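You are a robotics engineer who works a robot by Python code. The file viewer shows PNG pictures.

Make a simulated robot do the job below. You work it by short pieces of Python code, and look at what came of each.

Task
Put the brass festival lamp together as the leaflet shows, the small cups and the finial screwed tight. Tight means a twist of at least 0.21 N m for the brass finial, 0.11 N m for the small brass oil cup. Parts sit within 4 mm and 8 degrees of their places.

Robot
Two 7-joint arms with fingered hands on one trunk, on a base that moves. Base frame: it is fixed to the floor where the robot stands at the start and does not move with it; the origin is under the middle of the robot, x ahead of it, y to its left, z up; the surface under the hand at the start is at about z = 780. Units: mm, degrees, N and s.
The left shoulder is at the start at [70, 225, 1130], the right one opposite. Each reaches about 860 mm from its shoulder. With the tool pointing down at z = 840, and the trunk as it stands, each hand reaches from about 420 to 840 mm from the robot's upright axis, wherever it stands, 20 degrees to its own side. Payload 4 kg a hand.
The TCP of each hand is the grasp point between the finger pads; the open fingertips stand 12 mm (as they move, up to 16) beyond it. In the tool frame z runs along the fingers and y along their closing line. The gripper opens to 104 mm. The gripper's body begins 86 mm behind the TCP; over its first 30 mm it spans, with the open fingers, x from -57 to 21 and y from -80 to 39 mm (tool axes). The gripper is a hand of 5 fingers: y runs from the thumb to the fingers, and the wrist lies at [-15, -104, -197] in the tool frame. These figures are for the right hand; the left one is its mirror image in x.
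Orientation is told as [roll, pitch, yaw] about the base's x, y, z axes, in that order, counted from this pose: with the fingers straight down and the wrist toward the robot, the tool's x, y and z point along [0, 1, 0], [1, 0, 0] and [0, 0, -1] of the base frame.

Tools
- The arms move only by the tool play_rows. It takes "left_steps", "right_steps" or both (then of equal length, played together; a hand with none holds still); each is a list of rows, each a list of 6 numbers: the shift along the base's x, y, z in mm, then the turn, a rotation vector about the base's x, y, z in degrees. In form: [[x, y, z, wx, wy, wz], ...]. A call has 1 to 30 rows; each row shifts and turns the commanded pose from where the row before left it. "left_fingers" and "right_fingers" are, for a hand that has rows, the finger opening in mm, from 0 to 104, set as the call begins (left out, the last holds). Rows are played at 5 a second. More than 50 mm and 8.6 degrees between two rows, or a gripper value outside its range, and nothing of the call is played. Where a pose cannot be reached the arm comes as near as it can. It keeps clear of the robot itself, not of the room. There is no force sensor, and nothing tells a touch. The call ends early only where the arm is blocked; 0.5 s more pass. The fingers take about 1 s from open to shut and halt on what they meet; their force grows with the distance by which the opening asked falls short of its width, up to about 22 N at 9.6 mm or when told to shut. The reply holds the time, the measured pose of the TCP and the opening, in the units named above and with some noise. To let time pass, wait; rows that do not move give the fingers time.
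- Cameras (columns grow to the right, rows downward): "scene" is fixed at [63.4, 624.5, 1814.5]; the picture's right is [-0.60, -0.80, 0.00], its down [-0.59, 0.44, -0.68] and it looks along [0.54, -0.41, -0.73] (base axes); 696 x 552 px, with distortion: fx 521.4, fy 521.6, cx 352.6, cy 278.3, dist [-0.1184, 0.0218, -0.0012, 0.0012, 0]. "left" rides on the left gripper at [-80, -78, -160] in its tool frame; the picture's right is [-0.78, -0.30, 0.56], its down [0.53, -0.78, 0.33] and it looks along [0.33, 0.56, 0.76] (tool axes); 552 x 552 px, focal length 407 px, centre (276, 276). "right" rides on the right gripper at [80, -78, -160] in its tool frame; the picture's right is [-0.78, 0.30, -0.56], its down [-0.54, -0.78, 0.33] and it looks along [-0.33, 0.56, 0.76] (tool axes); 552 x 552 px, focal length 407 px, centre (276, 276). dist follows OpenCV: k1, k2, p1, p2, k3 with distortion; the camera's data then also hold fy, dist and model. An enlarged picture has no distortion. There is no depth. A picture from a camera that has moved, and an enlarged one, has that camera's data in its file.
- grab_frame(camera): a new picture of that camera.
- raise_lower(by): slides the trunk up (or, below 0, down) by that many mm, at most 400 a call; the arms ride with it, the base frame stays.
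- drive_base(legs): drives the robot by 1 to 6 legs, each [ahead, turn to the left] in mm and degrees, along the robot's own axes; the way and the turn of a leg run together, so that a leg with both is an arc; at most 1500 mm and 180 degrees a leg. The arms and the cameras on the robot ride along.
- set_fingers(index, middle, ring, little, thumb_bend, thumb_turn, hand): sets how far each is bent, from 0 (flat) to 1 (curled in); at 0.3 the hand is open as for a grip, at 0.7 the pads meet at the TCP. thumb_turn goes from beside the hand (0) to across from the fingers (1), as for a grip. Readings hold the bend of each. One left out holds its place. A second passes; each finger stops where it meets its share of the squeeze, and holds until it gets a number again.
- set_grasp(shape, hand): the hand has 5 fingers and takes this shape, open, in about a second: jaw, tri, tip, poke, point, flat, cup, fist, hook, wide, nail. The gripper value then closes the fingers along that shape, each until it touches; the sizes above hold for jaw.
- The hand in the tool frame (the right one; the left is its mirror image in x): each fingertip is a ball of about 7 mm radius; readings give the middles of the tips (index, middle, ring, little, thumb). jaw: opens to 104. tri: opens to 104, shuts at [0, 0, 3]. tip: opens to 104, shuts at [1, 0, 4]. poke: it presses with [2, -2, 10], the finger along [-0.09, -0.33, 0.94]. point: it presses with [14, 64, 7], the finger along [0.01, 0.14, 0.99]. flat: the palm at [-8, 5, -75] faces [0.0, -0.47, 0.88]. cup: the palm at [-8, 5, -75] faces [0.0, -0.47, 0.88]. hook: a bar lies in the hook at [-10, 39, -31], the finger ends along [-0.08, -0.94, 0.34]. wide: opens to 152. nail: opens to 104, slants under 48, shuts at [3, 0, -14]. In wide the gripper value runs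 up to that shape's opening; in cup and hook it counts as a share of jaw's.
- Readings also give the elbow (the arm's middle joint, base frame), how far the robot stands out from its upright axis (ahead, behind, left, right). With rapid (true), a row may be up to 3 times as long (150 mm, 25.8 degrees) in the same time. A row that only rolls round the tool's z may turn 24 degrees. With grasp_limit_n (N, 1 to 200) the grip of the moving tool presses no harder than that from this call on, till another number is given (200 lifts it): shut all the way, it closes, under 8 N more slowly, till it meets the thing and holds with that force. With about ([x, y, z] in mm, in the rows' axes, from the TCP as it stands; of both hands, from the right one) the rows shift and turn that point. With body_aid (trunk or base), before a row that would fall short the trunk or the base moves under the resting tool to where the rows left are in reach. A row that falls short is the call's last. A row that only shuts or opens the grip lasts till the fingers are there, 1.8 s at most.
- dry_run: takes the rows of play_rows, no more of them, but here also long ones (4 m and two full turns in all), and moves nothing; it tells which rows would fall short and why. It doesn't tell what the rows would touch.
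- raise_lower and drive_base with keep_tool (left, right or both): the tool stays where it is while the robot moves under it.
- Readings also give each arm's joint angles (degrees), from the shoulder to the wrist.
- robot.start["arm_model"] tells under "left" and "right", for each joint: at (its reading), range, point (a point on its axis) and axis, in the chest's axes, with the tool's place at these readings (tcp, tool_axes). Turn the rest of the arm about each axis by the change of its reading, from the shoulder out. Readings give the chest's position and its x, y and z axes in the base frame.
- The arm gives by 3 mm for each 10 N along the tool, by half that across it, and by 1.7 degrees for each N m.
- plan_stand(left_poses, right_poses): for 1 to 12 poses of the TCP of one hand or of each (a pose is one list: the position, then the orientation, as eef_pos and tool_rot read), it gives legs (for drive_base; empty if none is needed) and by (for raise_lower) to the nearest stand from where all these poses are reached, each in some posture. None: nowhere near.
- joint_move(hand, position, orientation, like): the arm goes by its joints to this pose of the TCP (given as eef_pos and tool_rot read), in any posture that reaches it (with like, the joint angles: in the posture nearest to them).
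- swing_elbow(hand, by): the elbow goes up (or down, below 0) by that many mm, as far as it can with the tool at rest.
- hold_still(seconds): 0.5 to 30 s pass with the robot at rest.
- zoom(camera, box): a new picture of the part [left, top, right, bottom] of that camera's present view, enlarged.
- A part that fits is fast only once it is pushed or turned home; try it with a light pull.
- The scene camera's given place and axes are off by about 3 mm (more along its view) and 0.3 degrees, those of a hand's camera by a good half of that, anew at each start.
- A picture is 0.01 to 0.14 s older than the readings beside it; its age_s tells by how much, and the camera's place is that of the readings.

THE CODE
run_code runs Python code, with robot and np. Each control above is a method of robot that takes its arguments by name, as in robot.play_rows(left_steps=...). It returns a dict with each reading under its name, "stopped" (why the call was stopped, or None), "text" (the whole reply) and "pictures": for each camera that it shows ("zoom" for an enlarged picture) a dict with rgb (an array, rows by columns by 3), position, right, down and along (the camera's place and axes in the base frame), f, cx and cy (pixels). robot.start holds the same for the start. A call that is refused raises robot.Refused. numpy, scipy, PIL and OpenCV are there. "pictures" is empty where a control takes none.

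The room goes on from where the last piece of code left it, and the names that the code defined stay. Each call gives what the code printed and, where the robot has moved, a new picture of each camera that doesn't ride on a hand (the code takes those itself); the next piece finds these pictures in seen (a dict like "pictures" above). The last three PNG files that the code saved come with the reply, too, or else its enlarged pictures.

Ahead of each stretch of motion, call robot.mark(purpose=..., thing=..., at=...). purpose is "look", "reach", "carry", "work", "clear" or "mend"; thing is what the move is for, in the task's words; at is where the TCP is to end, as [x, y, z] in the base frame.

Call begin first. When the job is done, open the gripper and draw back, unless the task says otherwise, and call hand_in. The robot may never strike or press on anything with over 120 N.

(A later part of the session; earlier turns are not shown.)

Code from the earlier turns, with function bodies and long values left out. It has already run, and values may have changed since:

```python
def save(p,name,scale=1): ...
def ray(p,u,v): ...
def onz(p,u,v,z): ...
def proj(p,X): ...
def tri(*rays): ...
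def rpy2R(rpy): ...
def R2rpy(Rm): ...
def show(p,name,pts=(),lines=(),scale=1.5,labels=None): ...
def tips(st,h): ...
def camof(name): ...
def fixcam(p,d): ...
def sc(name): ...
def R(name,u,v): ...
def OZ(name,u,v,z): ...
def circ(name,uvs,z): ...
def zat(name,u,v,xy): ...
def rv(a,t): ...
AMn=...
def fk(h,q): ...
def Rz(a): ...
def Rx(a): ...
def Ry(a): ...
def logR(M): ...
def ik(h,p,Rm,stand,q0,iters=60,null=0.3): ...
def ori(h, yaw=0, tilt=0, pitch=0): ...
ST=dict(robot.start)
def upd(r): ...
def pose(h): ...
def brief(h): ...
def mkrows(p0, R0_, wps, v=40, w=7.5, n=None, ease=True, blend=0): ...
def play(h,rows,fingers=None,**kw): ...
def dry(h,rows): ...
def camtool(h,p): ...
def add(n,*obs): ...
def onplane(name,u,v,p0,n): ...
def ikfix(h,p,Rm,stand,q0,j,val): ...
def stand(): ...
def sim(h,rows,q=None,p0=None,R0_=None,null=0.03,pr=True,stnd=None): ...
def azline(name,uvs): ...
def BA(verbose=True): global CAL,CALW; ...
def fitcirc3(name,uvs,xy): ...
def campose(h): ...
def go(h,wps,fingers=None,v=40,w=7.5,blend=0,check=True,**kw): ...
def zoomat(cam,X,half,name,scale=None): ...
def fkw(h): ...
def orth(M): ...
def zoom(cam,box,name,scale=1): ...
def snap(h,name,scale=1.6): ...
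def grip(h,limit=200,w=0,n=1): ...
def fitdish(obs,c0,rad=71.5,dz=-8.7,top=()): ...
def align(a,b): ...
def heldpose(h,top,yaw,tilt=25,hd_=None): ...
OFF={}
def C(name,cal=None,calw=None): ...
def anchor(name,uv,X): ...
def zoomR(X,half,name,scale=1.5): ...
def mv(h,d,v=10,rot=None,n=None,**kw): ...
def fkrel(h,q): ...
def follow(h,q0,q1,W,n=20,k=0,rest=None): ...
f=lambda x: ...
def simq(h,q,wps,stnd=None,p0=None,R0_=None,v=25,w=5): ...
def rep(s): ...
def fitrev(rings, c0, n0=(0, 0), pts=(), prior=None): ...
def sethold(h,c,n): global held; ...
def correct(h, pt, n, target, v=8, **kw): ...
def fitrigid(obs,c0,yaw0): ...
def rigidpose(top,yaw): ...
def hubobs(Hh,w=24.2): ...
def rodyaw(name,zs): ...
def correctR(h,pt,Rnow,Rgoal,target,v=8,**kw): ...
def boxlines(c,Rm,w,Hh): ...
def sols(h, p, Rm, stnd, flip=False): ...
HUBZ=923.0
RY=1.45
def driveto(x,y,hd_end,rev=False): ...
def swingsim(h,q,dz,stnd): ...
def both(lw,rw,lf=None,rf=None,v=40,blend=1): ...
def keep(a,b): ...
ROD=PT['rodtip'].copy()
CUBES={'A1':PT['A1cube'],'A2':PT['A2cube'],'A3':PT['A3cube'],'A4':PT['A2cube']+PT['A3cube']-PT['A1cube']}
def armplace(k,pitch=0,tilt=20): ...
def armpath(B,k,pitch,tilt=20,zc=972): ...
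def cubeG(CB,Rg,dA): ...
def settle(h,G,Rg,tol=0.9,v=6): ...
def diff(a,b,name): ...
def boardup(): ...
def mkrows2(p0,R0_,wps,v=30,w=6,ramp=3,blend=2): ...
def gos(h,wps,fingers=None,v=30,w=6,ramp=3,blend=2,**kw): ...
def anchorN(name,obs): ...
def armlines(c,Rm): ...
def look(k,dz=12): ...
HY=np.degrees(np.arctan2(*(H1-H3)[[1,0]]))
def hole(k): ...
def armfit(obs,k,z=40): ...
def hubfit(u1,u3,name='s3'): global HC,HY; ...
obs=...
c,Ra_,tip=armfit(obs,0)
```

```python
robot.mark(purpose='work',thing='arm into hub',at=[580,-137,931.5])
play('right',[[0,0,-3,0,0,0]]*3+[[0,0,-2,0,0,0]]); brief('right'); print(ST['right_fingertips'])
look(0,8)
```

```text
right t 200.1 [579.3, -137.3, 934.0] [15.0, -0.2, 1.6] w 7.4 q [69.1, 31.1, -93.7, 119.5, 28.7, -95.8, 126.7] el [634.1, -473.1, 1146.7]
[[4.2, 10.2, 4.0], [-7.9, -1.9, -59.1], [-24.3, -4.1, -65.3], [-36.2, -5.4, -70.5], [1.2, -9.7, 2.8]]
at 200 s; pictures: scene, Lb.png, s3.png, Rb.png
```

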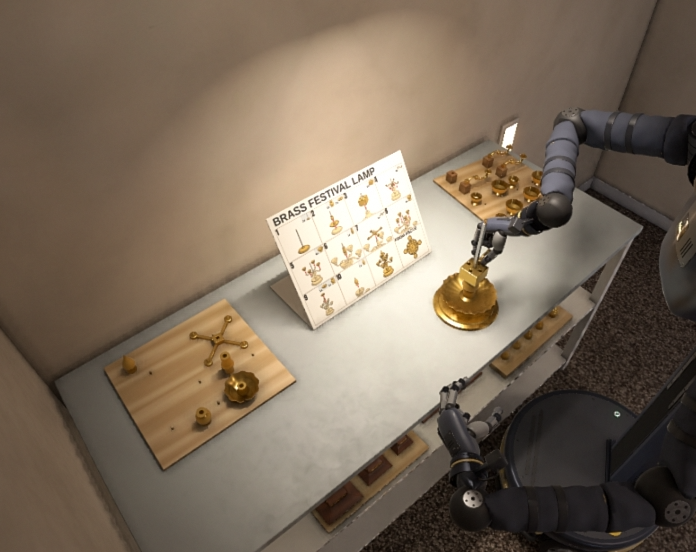

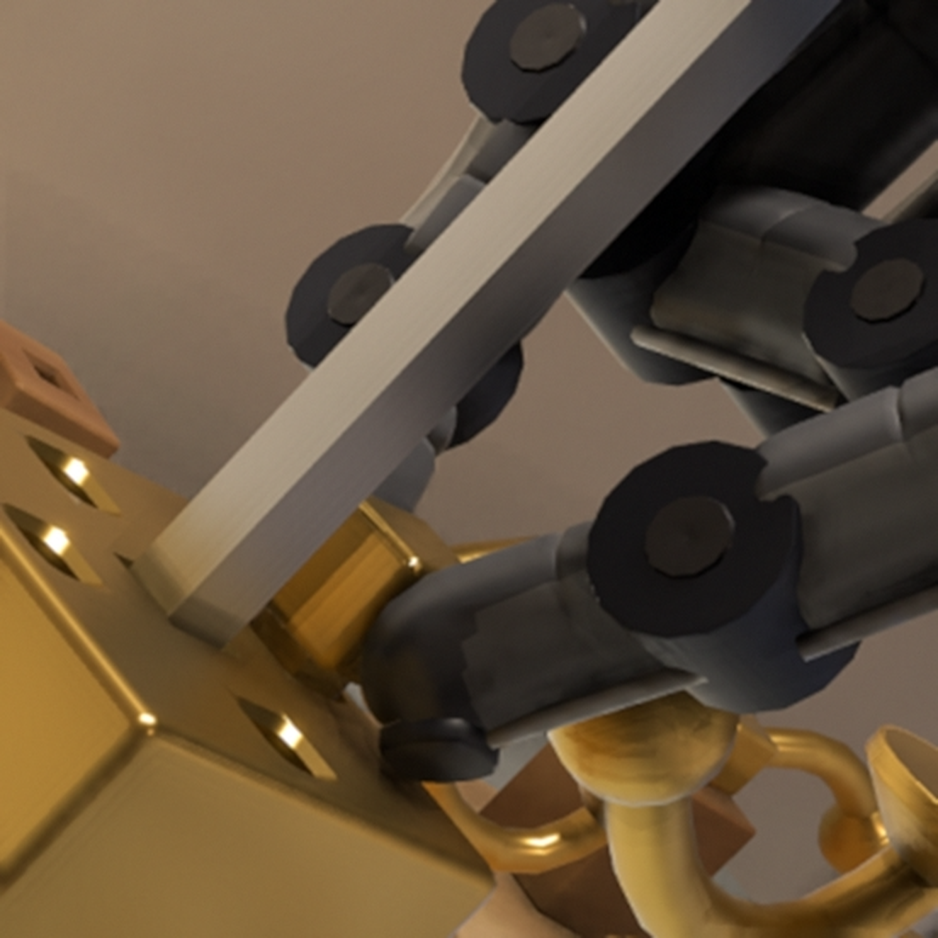

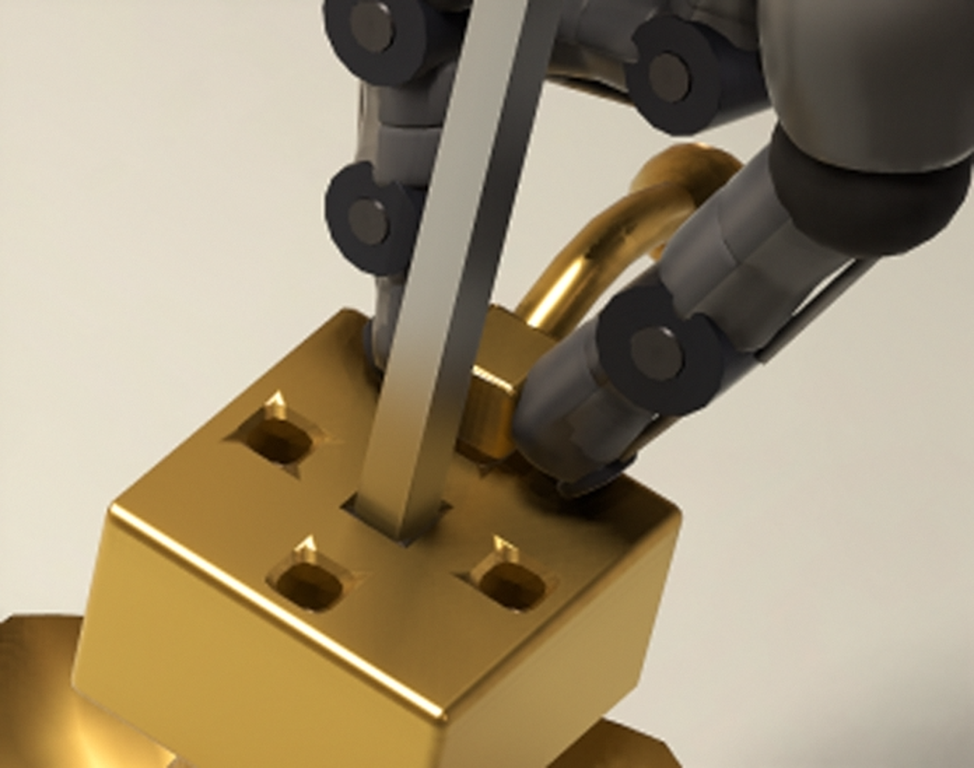

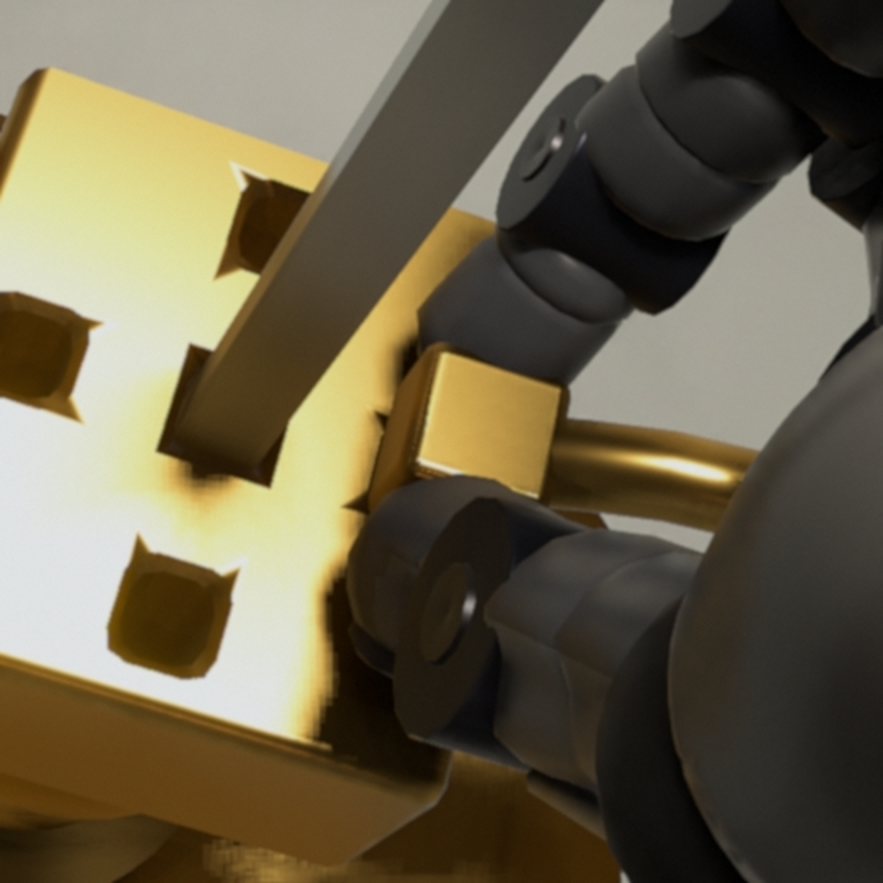

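```python
robot.mark(purpose='work',thing='press arm home',at=[580,-137,942])
play('right',[[0,0,2,0,0,0],[0,0,3,0,0,0],[0,0,10,0,0,0],[0,0,9,0,0,0]],fingers=20); brief('right')
play('right',[[0,-0.5,0,0,0,0],[0,0,-2,0,0,0],[0,0,-4,0,0,0],[0,0,-4,0,0,0],[0,0,-3,0,0,0]],fingers=0); brief('right'); print(ST['right_fingertips'])
look(0,8)
```

```text
right t 201.4 [578.2, -135.7, 954.1] [14.8, 0.2, 1.8] w 18.1 q [71.7, 31.1, -92.2, 121.1, 32.3, -97.6, 126.2] el [637.2, -469.5, 1157.7]
right t 203.3 [579.3, -136.0, 944.3] [15.1, 0.0, 1.8] w 0.0 q [70.5, 31.0, -93.0, 120.3, 30.4, -96.7, 126.5] el [636.8, -469.8, 1151.3]
[[2.4, 2.1, 4.4], [-8.0, -4.4, -52.9], [-25.0, -6.9, -62.5], [-36.0, -7.7, -68.9], [-1.1, -5.6, 1.3]]
at 203 s; pictures: scene, Lb.png, s3.png, Rb.png
```

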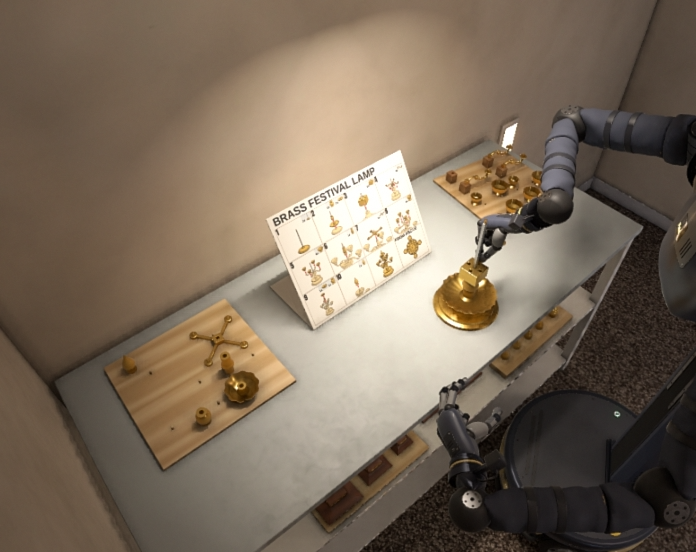

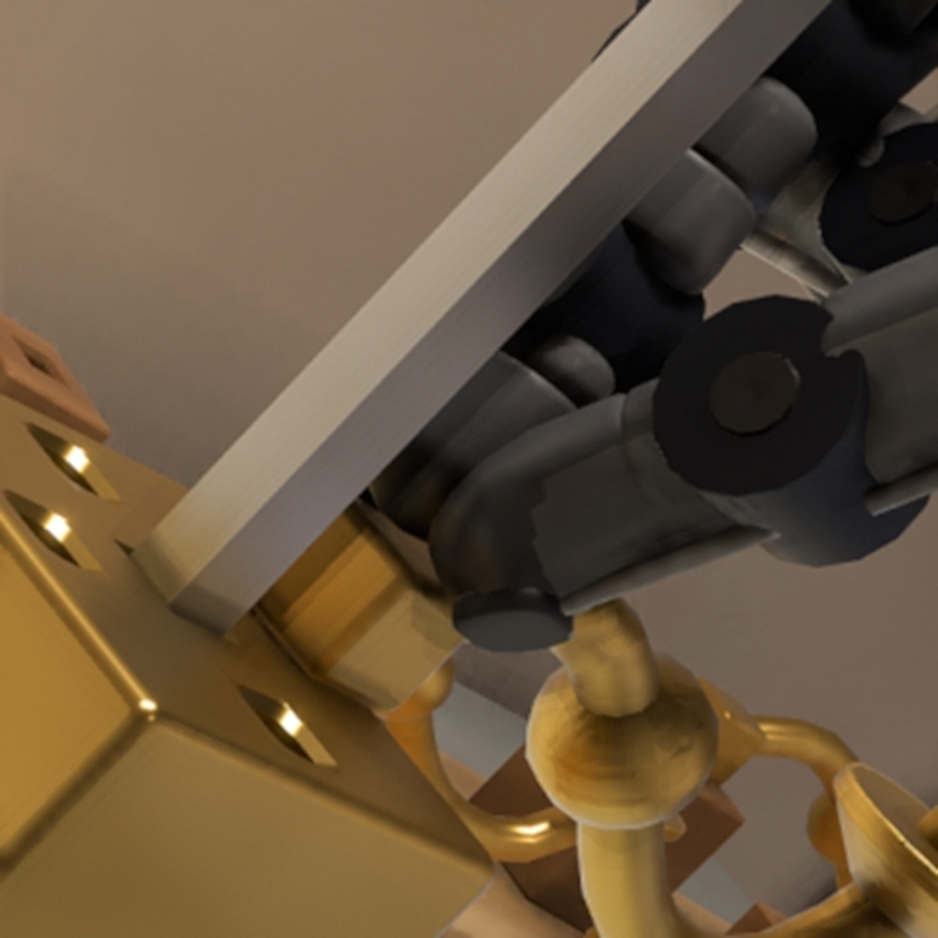

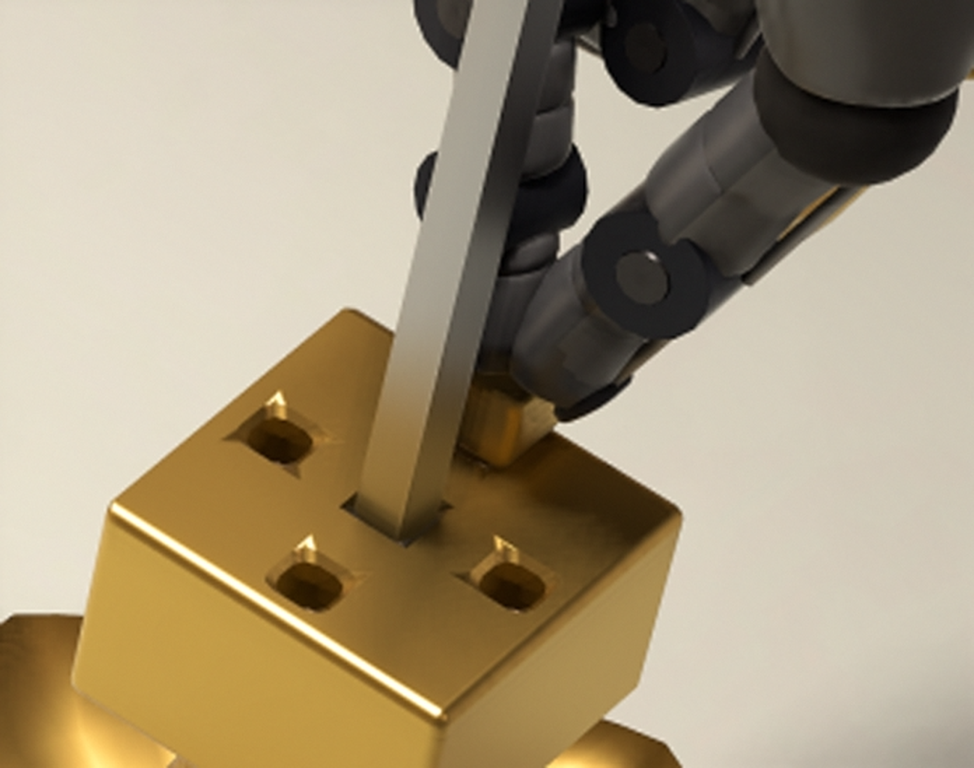

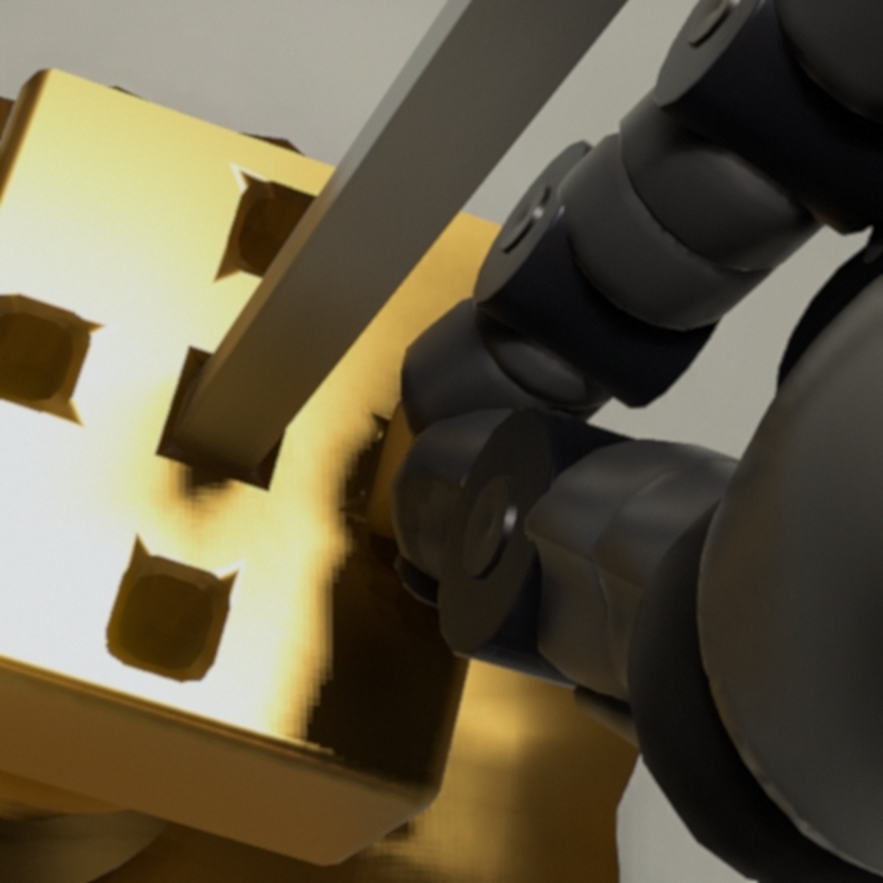

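```python
zoomat('scene',CUBES['A3']+[-30,-35,0],75,'s5',1.4)
zoomat('scene',CUBES['A2']+[30,-35,0],75,'s6',1.4)
show(C('s5'),'s5',pts=[CUBES[k] for k in('A3','A4')],scale=1.4); show(C('s6'),'s6',pts=[CUBES['A2']],scale=1.4)
print(stand(), AMn['right']['rng'])
```

```text
(np.float64(138.2), np.float64(-352.5), np.float64(34.319369284880246), np.float64(1250.1)) [[ -66.  170.]
 [ -23.  147.]
 [-147.  147.]
 [   2.  144.]
 [-164.  164.]
 [-115.  115.]
 [-172.  172.]]
at 203 s; pictures: s5.png, s6.png
```

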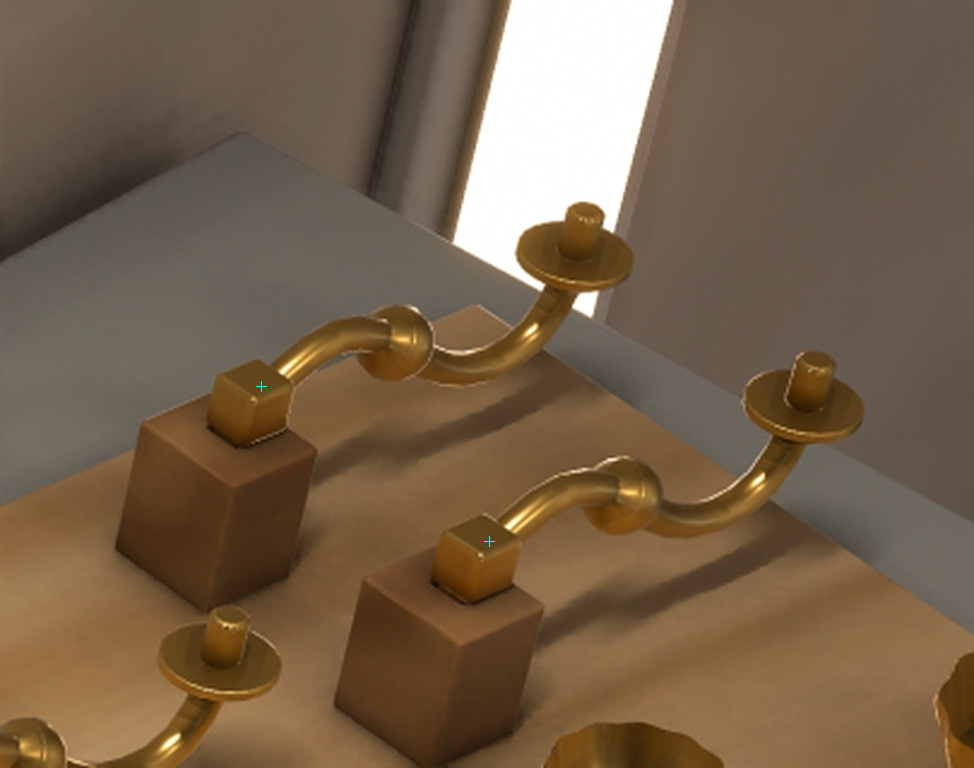

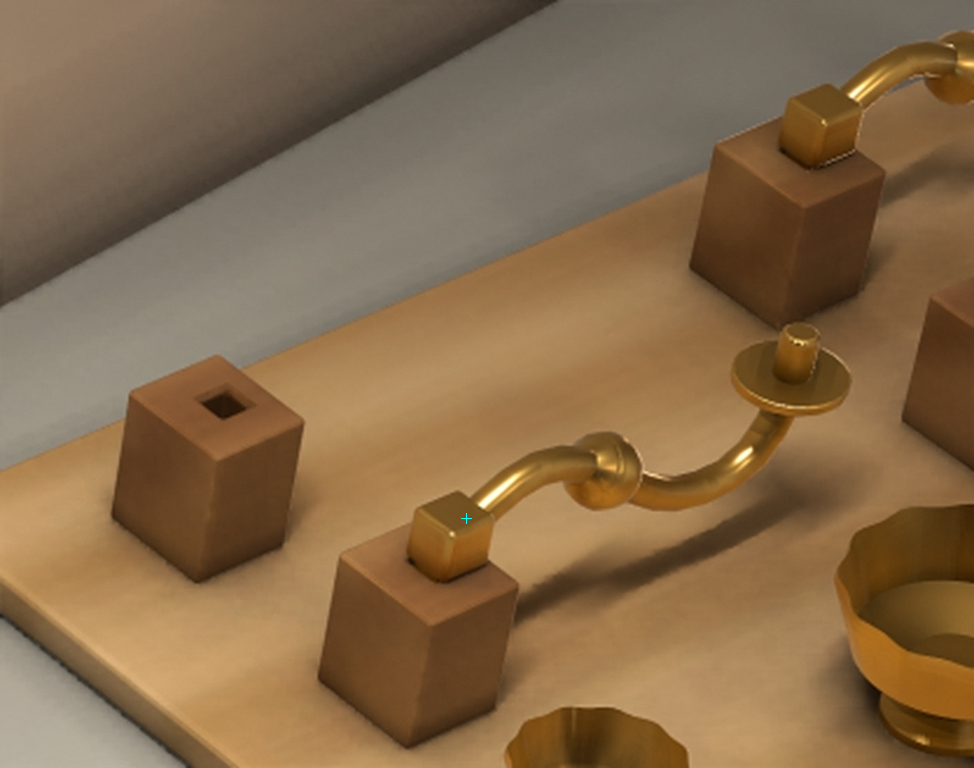

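```python
for k,n,uv,uc in[('A3','s5',(254,381),(585,212)),('A4','s5',(479,537),(815,362)),('A2','s6',(454,513),(800,334))]:
    CUBES[k]=OZ(n,*uv,833.6); Cc=OZ(n,*uc,840.3); d=Cc-CUBES[k]; print(k,CUBES[k].round(1),'len',np.hypot(*d[:2]).round(1),'yaw',(np.degrees(np.arctan2(d[1],d[0]))+90).round(1))
def pinchG(CB,yaw,out=2.5,tilt=15):
    Rg=ori('right',yaw,tilt,0); return CB+Rz(yaw)@[0,-out,-4.8]-Rg@[0.5,-0.3,3.3]-np.array([-1.2,2.0,-1.2]),Rg
def hov(k,tilt=15,hy=None):
    a=(RY if hy is None else hy)+90*k; d=Rz(a-90)@[1,0,0]; return np.r_[ROD[:2],HUBZ+50]+26*d,ori('right',a,tilt,0)
def armpath2(G,k,tilt=15):
    up,Rp=hov(k,tilt,5); O=lambda a:ori('right',a,tilt,0)
    w=[(G+[-5,3,70],O(-3.2))]
    if k==1: w+=[([770,-340,965],O(40)),(up+[40,-40,5],O(88))]
    if k==2: w+=[([760,-350,970],O(50)),([680,-220,1000],O(105)),([645,-85,1000],O(155)),(up+[15,35,12],O(182))]
    if k==3: w+=[([780,-400,970],O(60)),([660,-330,990],O(130)),([545,-290,1000],O(200)),([490,-190,1000],O(255)),(up+[-35,-10,12],O(272))]
    return w+[(up,Rp),(up+[0,0,-40],Rp)]
q0=ST['right_joint angles']; st=stand(); P,Rm=pose('right')
for dz in(0,40,80):
  for k,A in[(1,'A3'),(2,'A4'),(3,'A2'),(2,'A2'),(3,'A4')]:
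    G,Rg=pinchG(CUBES[A],-3.2); s_=(st[0],st[1],st[2],st[3]+dz)
    s1=simq('right',q0,[(P+[10,-50,40],Rm),(G+[0,0,60],Rg),(G,Rg)],stnd=s_)
    s2=simq('right',s1['q'],armpath2(G,k),stnd=s_)
    print(dz,k,A,'pick',s1['q'].round(),round(s1['err']),'|',rep(s2))
```

```text
A3 [ 959.1 -608.8  833.6] len 91.8 yaw -3.3
A4 [ 894.4 -604.1  833.6] len 92.0 yaw -3.5
A2 [ 905.5 -445.2  833.6] len 91.3 yaw -3.6
0 1 A3 pick [ 56.  70. -90.  47. 121. -20.   2.] 0 | q [ 76.  40. -93.  92. 102. -45. -13.] margins [ 90.  63.  49.  39.  43.  67. 143.] err 0 minJ6 20 el_end [ 646. -514. 1184.] ymax -514 zmin 1184
0 2 A4 pick [  61.   81. -101.   70.   88.  -12.   40.] 0 | q [  77.    1.  -91.   43.  114. -104. -102.] margins [87. 16. 46. 22. 42.  5. 67.] err 0 minJ6 12 el_end [ 582. -307. 1178.] ymax -268 zmin 1178
0 3 A2 pick [ 64.  68. -97.  76.  48. -27.  83.] 0 | q [  82.    0. -104.   79.   85. -115. -155.] margins [84. 23. 43. 42. 39. -5. 17.] err 0 minJ6 27 el_end [ 582. -299. 1202.] ymax -299 zmin 1197
0 2 A2 pick [ 64.  68. -97.  76.  48. -27.  83.] 0 | q [  78.    1.  -93.   43.  116. -103. -103.] margins [87. 16. 50. 22. 41.  5. 67.] err 0 minJ6 27 el_end [ 582. -306. 1181.] ymax -267 zmin 1181
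0 3 A4 pick [  61.   81. -101.   70.   88.  -12.   40.] 0 | q [  82.    0. -103.   79.   85. -115. -155.] margins [85. 23. 44. 42. 39. -6. 17.] err 0 minJ6 12 el_end [ 582. -300. 1199.] ymax -300 zmin 1199
40 1 A3 pick [ 50.  63. -86.  37. 133. -20. -12.] 0 | q [  76.   38. -100.   89.  106.  -38.  -18.] margins [ 87.  61.  40.  35.  31.  74. 141.] err 0 minJ6 19 el_end [ 646. -503. 1221.] ymax -503 zmin 1209
40 2 A4 pick [  58.   76. -105.   64.  102.   -6.   29.] 0 | q [  76.   -2. -100.   36.  119. -100. -108.] margins [88. 11. 34. 10. 37.  7. 60.] err 0 minJ6 6 el_end [ 570. -295. 1209.] ymax -248 zmin 1209
40 3 A2 pick [  62.   64. -101.   70.   43.  -22.   89.] 0 | q [  81.   -2. -110.   75.   86. -108. -156.] margins [85. 21. 37. 44. 37.  1. 16.] err 0 minJ6 22 el_end [ 574. -291. 1233.] ymax -291 zmin 1224
40 2 A2 pick [  62.   64. -101.   70.   43.  -22.   89.] 0 | q [  76.   -2.  -99.   36.  118. -100. -108.] margins [89. 11. 42. 10. 38.  6. 60.] err 0 minJ6 22 el_end [ 570. -295. 1208.] ymax -248 zmin 1208
40 3 A4 pick [  58.   76. -105.   64.  102.   -6.   29.] 0 | q [  82.   -2. -111.   75.   87. -107. -156.] margins [84. 21. 34. 44. 35.  3. 16.] err 0 minJ6 6 el_end [ 573. -289. 1238.] ymax -289 zmin 1238
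80 1 A3 pick [ 45.  52. -79.  18. 145. -25. -29.] 0 | q [  75.   35. -106.   84.  111.  -33.  -24.] margins [ 84.  58.  30.  16.  19.  80. 137.] err 0 minJ6 13 el_end [ 644. -490. 1253.] ymax -490 zmin 1212
80 2 A4 pick [ 43.  71. -91.  56. 124.  -5.   3.] 0 | q [  74.   -7. -112.   26.  128.  -97. -116.] margins [ 63.   9. -11.   7.  27.  10.  55.] err 22 minJ6 0 el_end [ 547. -275. 1236.] ymax -244 zmin 1236
80 3 A2 pick [  59.   59. -104.   62.   38.  -17.   97.] 0 | q [  80.   -5. -117.   71.   87. -102. -157.] margins [84. 18. 24. 46. 32.  8. 15.] err 0 minJ6 12 el_end [ 562. -281. 1263.] ymax -281 zmin 1247
80 2 A2 pick [  59.   59. -104.   62.   38.  -17.   97.] 0 | q [  73.   -7. -107.   26.  123.  -98. -115.] margins [81. 10. 24.  7. 33. 10. 56.] err 22 minJ6 16 el_end [ 547. -277. 1231.] ymax -249 zmin 1231
80 3 A4 pick [ 43.  71. -91.  56. 124.  -5.   3.] 0 | q [  80.   -5. -117.   71.   88. -102. -157.] margins [75. 18. -3. 46. 32.  9. 15.] err 0 minJ6 1 el_end [ 562. -280. 1265.] ymax -280 zmin 1265
at 203 s; pictures: none, as the robot has not moved
```

```python
P,Rm=pose('right'); CB=CUBES['A3']; G,Rg=pinchG(CB,-3.3); print(G)
robot.mark(purpose='reach',thing='arm',at=list(G))
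gos('right',[(P+[2,-10,30],Rm),(P+[70,-90,45],Rg),(G+[-25,25,70],Rg),(G+[0,0,17],Rg)],fingers=26,v=45,ramp=2)
def lookA(CB):
    for n in('s5','Lb','Rb'): OFF.pop(n,None)
    zoomat('left',CB+[0,-10,8],50,'Lb',1.7); zoomat('scene',CB+[0,-10,8],50,'s5',1.4); zoomat('right',CB+[0,0,5],40,'Rb',1.6)
lookA(CB)
```

```text
[ 960.41 -614.6   833.06]
right t 207.3 [959.0, -613.1, 845.2] [15.0, 0.3, -3.1] w 26.5 q [55.6, 71.7, -87.6, 49.6, 115.0, -21.6, 6.9] el [579.4, -694.1, 1186.2]
at 207 s; pictures: scene, Lb.png, s5.png, Rb.png
```

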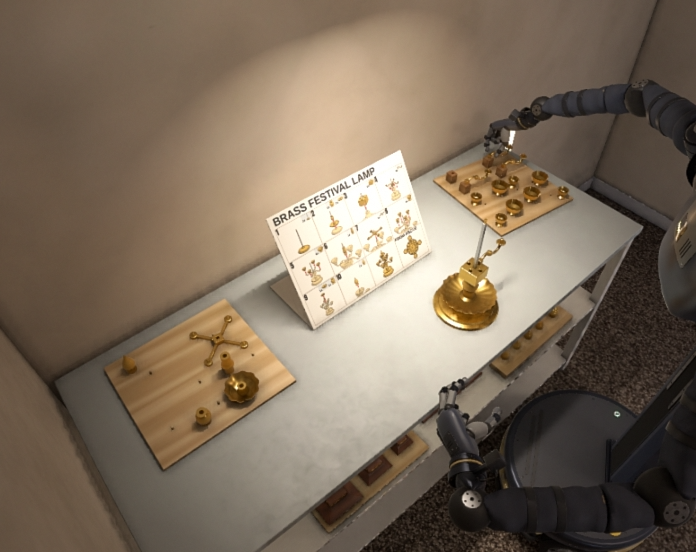

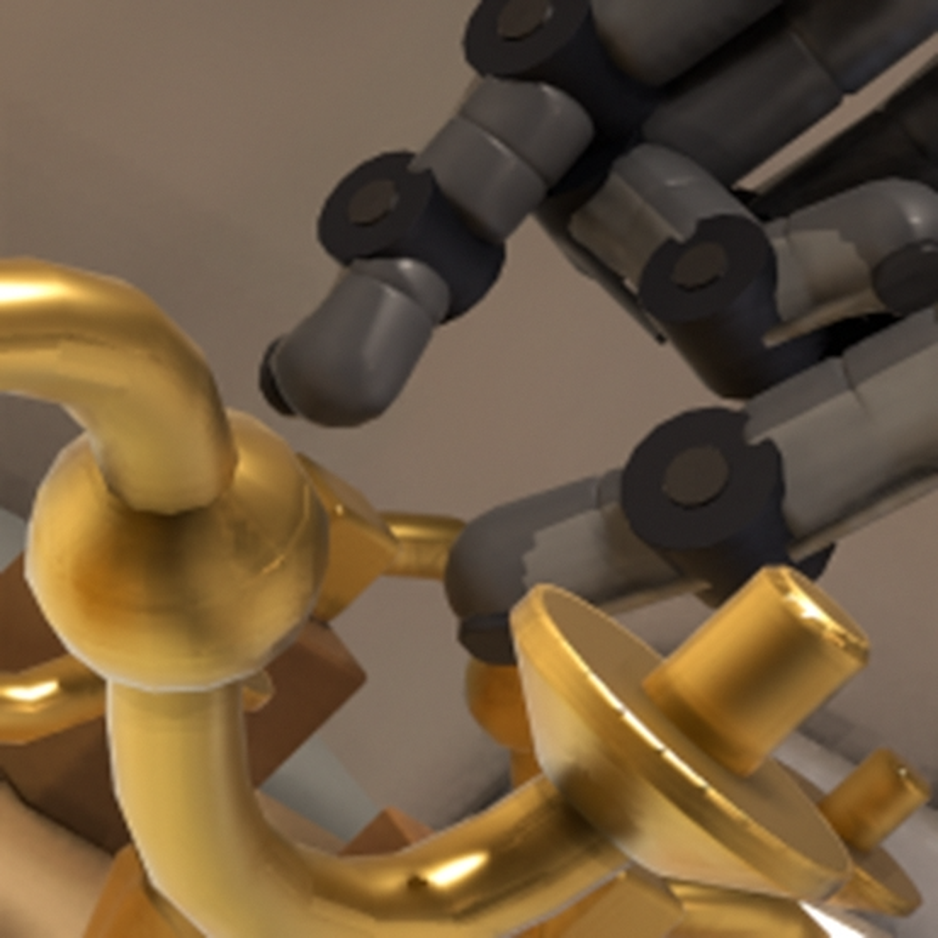

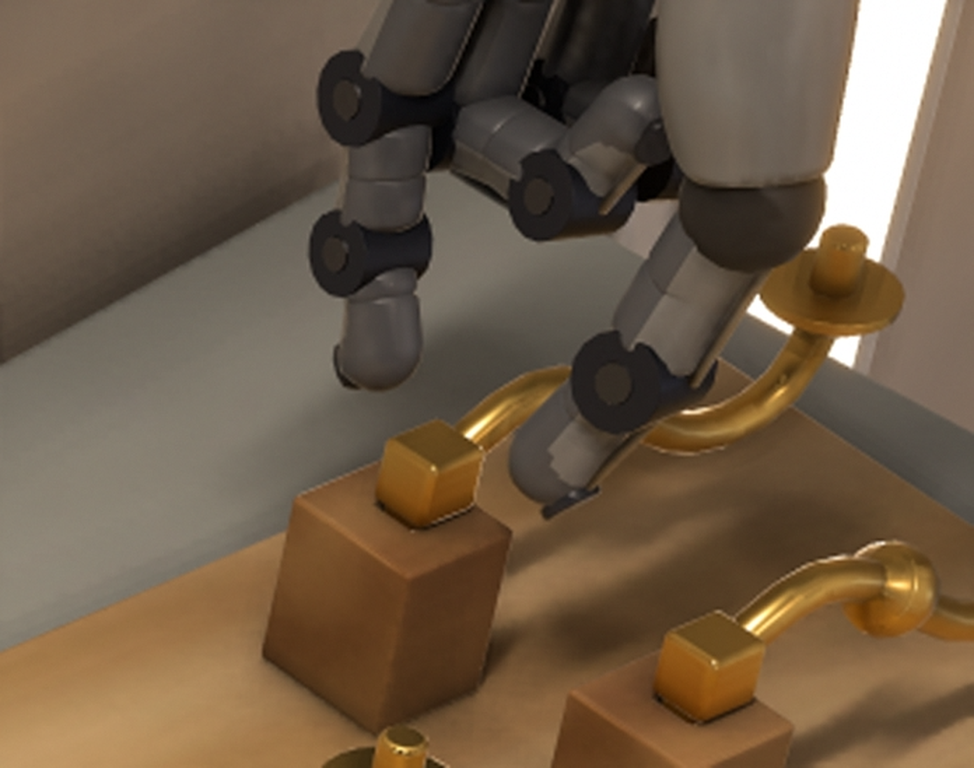

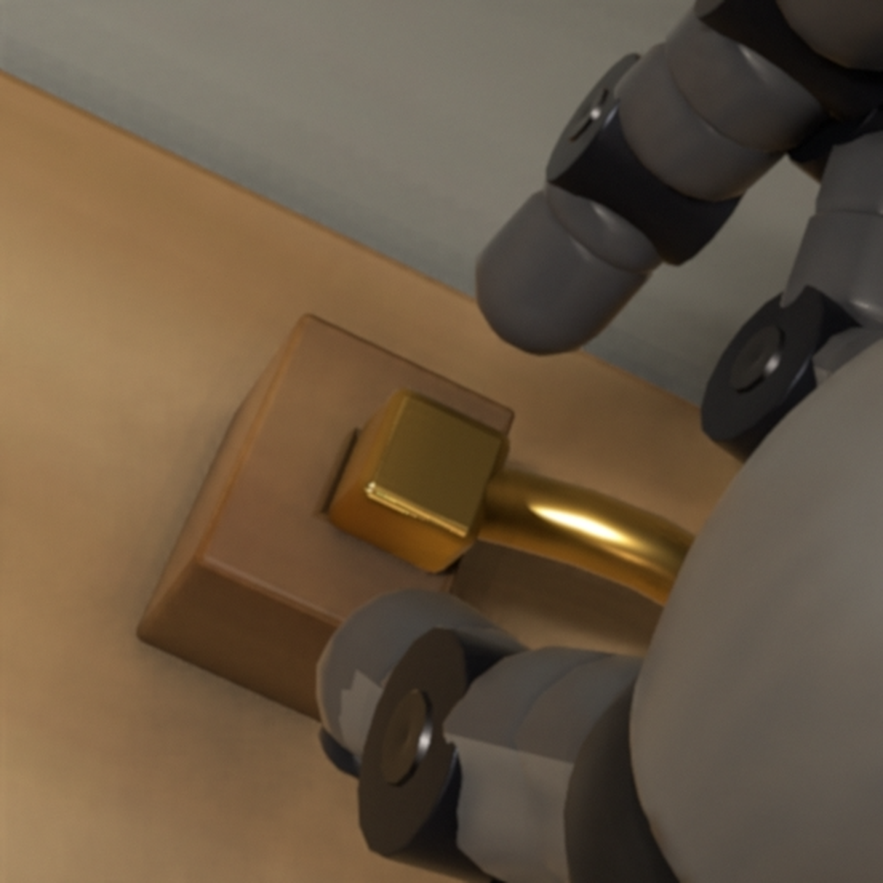

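```python
CB=OZ('s5',433,444,833.6); print(CB)
anchorN('Rb',[((438,465),CB)]); anchorN('Lb',[((396,541),CB+Rz(-3.3)@[-5.3,-5.3,-0.2])])
Ti,r1=tri(R('s5',381,350),R('Lb',335,365),R('Rb',543,288)); Tt,r2=tri(R('s5',549,461),R('Lb',497,573),R('Rb',400,672))
rd=tips(ST,'right')[[0,4]]; print(Ti,r1,Tt,r2,Ti-rd[0],Tt-rd[1]); mid=(Ti+Tt)/2; print('mid-CB',mid-CB,'line yaw',np.degrees(np.arctan2(*(Ti-Tt)[[1,0]])), ST['right_fingertips'])
```

```text
[ 959.7 -609.1  833.6]
Rb off [-0.1  0.5 -0.1] spread 0.0
Lb off [ 2.9  2.9 -2. ] spread 0.0
[ 976.76 -612.59  840.98] [0.34, 0.35, 0.42] [ 938.06 -610.35  840.75] [0.78, 0.51, 0.51] [-0.92  0.95 -0.45] [-0.19  1.04 -1.61]
mid-CB [-2.29 -2.37  7.26] line yaw -3.320194926455302 [[-0.4, 18.7, 3.7], [-8.1, -4.3, -48.3], [-25.6, -7.2, -55.4], [-36.6, -8.5, -61.7], [-0.2, -20.8, 3.0]]
at 207 s; pictures: none, as the robot has not moved
```

```python
P,_=pose('right')
mv('right',[1.8,0,-11.8],v=6)
keep('s5','s5a')
grip('right',7.5,0,1)
zoomat('right',CB+[0,0,5],40,'Rb',1.6); zoomat('scene',CB+[0,-10,8],50,'s5',1.4)
```

```text
right t 208.1 [960.5, -615.0, 834.7] [15.0, 0.3, -3.1] w 26.5 q [53.4, 69.7, -85.6, 46.5, 117.9, -21.6, 3.2] el [584.2, -686.1, 1173.3]
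right t 209.8 [960.5, -615.3, 834.7] [14.9, 0.1, -3.3] w 8.5 q [53.4, 69.8, -85.6, 46.5, 117.8, -21.6, 3.3] el [582.8, -689.8, 1174.2]
[[1.4, 10.2, 3.9], [-7.7, -3.9, -52.1], [-25.0, -7.3, -59.3], [-36.1, -7.1, -65.5], [0.0, -12.1, 3.2]] [0.67, 0.96, 0.98, 0.99, 0.66, 1.0]
at 210 s; pictures: scene, Rb.png, s5.png
```

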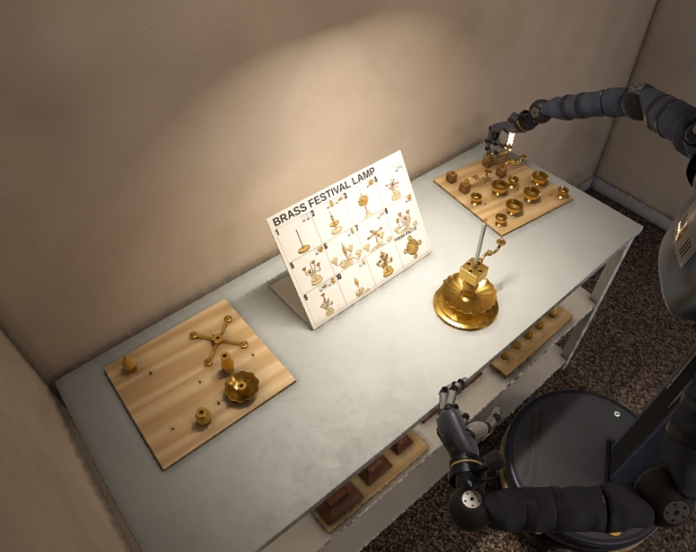

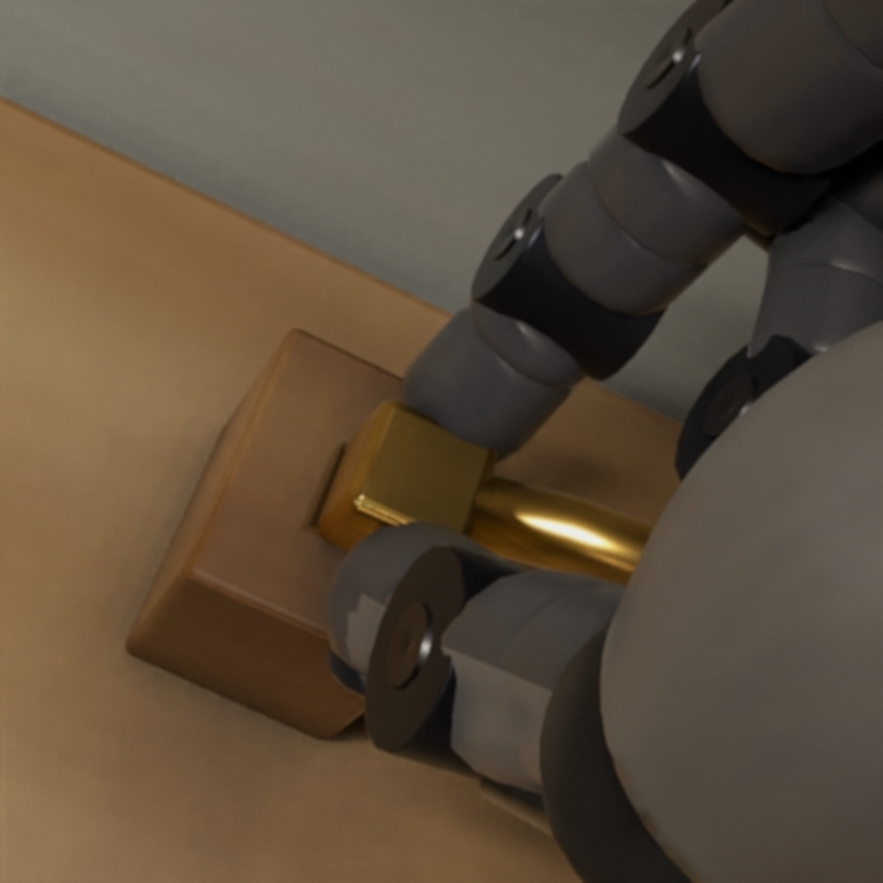

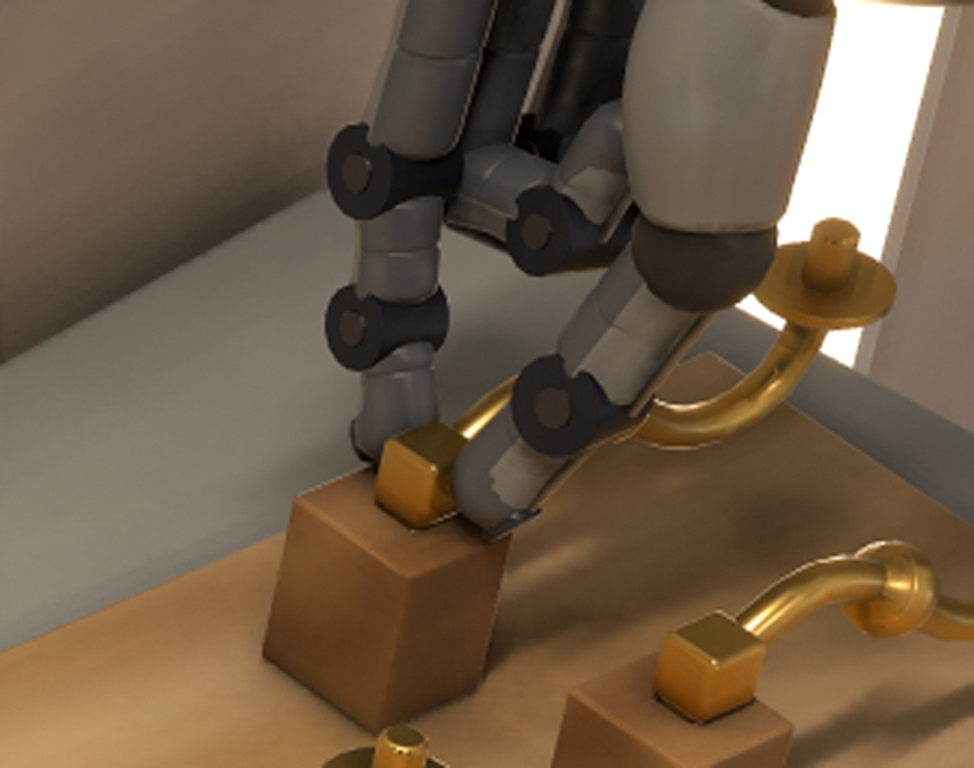

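```python
P,_=pose('right'); robot.mark(purpose='carry',thing='arm',at=list(P+[0,1.5,14]))
keep('s5','s5a')
play('right',[[0,0.4,2,0,0,0],[0,0.4,4,0,0,0],[0,0.4,4,0,0,0],[0,0.3,4,0,0,0]]); brief('right')
zoomat('right',CB+[0,0,10],40,'Rb',1.6); zoomat('scene',CB+[0,-10,8],50,'s5',1.4); diff('s5a','s5','d1')
```

```text
right t 211.1 [961.3, -614.0, 849.0] [14.9, 0.1, -3.3] w 6.7 q [55.9, 71.7, -87.1, 49.6, 114.0, -22.2, 7.6] el [578.2, -694.6, 1182.3]
at 211 s; pictures: scene, Rb.png, s5.png, d1.png
```

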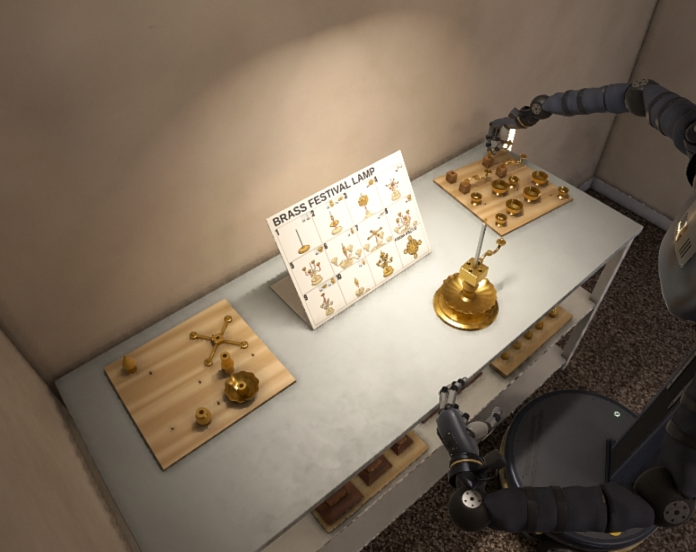

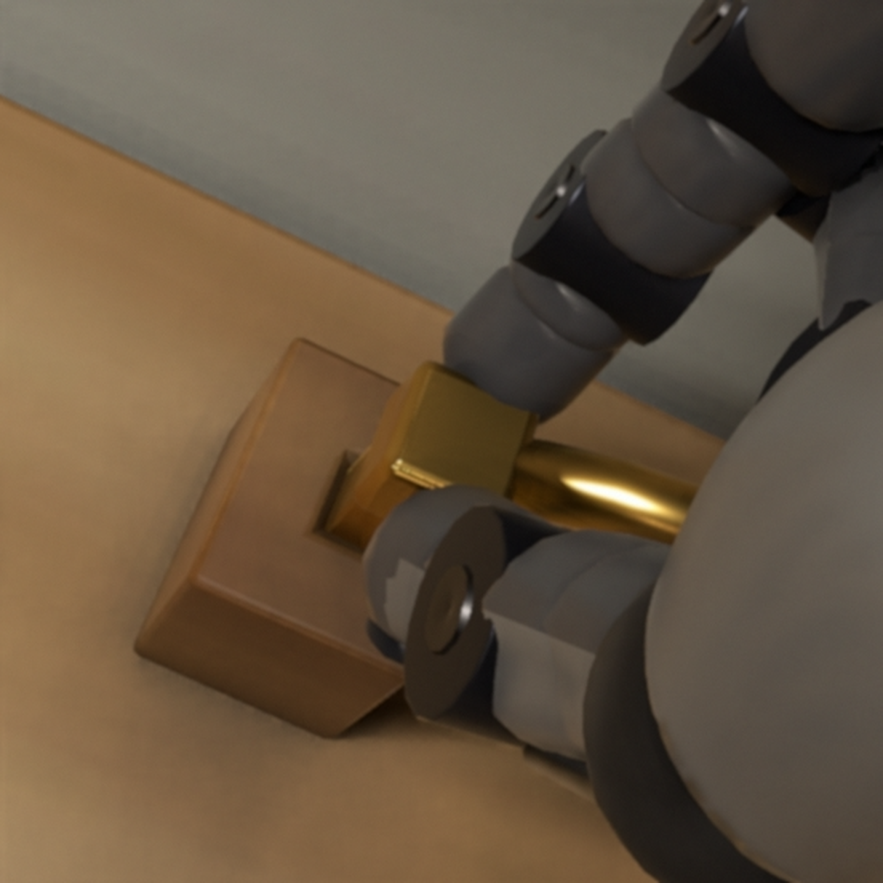

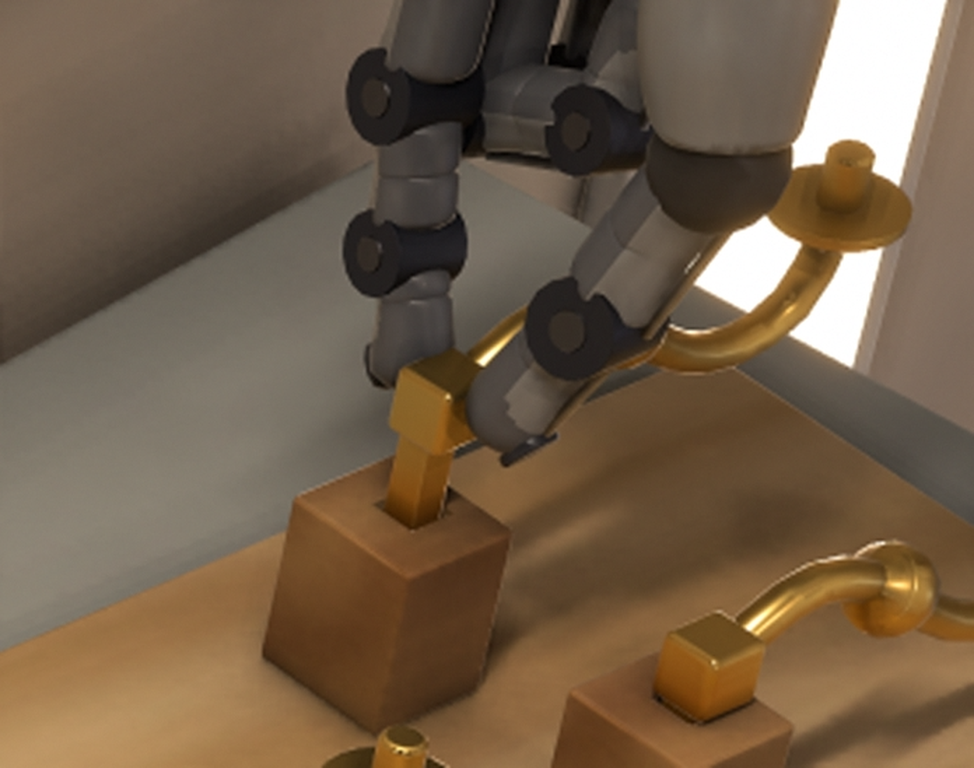

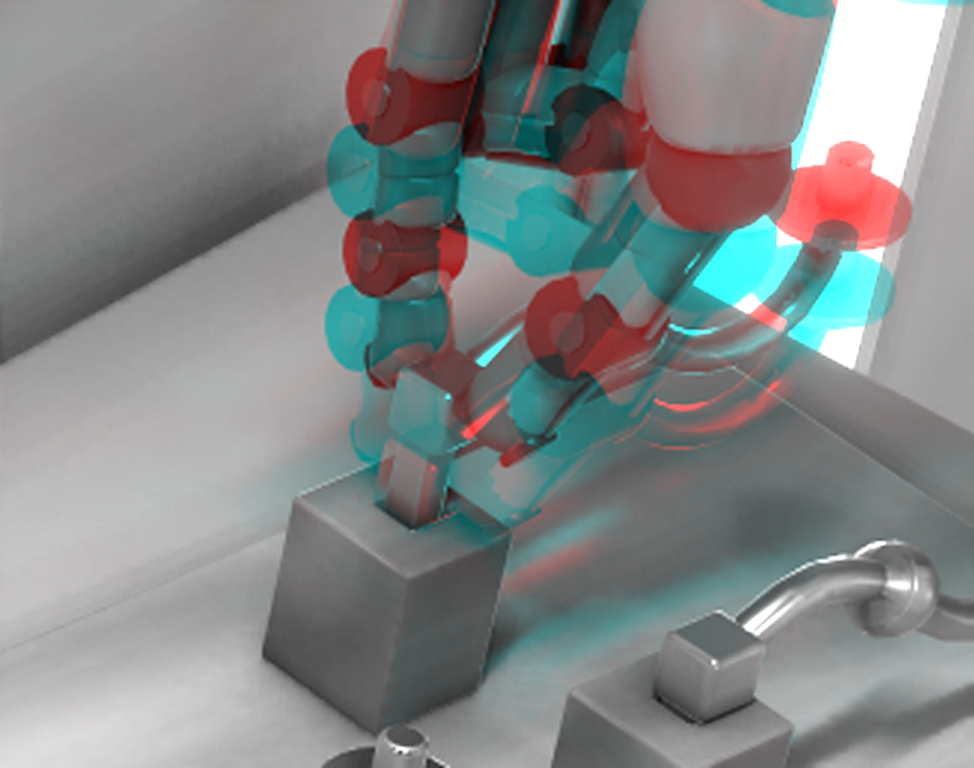

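```python
P,_=pose('right'); robot.mark(purpose='carry',thing='arm',at=list(P+[0,1,22]))
play('right',[[0,0.4,3,0,0,0],[0,0.4,2,0,0,0],[0,0,2,0,0,0],[0,0,3,0,0,0],[0,0,4,0,0,0],[0,0,4,0,0,0],[0,0,4,0,0,0]],fingers=0,grasp_limit_n=200); brief('right')
zoomat('right',CB+[0,0,20],40,'Rb',1.6); zoomat('scene',CB+[0,-25,20],60,'s2',1.4); zoomat('scene',CB+[0,-10,8],50,'s5',1.4)
```

```text
right t 212.9 [962.8, -611.5, 870.9] [15.0, 0.1, -3.3] w 5.0 q [59.3, 74.0, -88.1, 53.0, 109.0, -24.0, 12.4] el [579.2, -701.7, 1194.7]
at 213 s; pictures: scene, Rb.png, s2.png, s5.png
```

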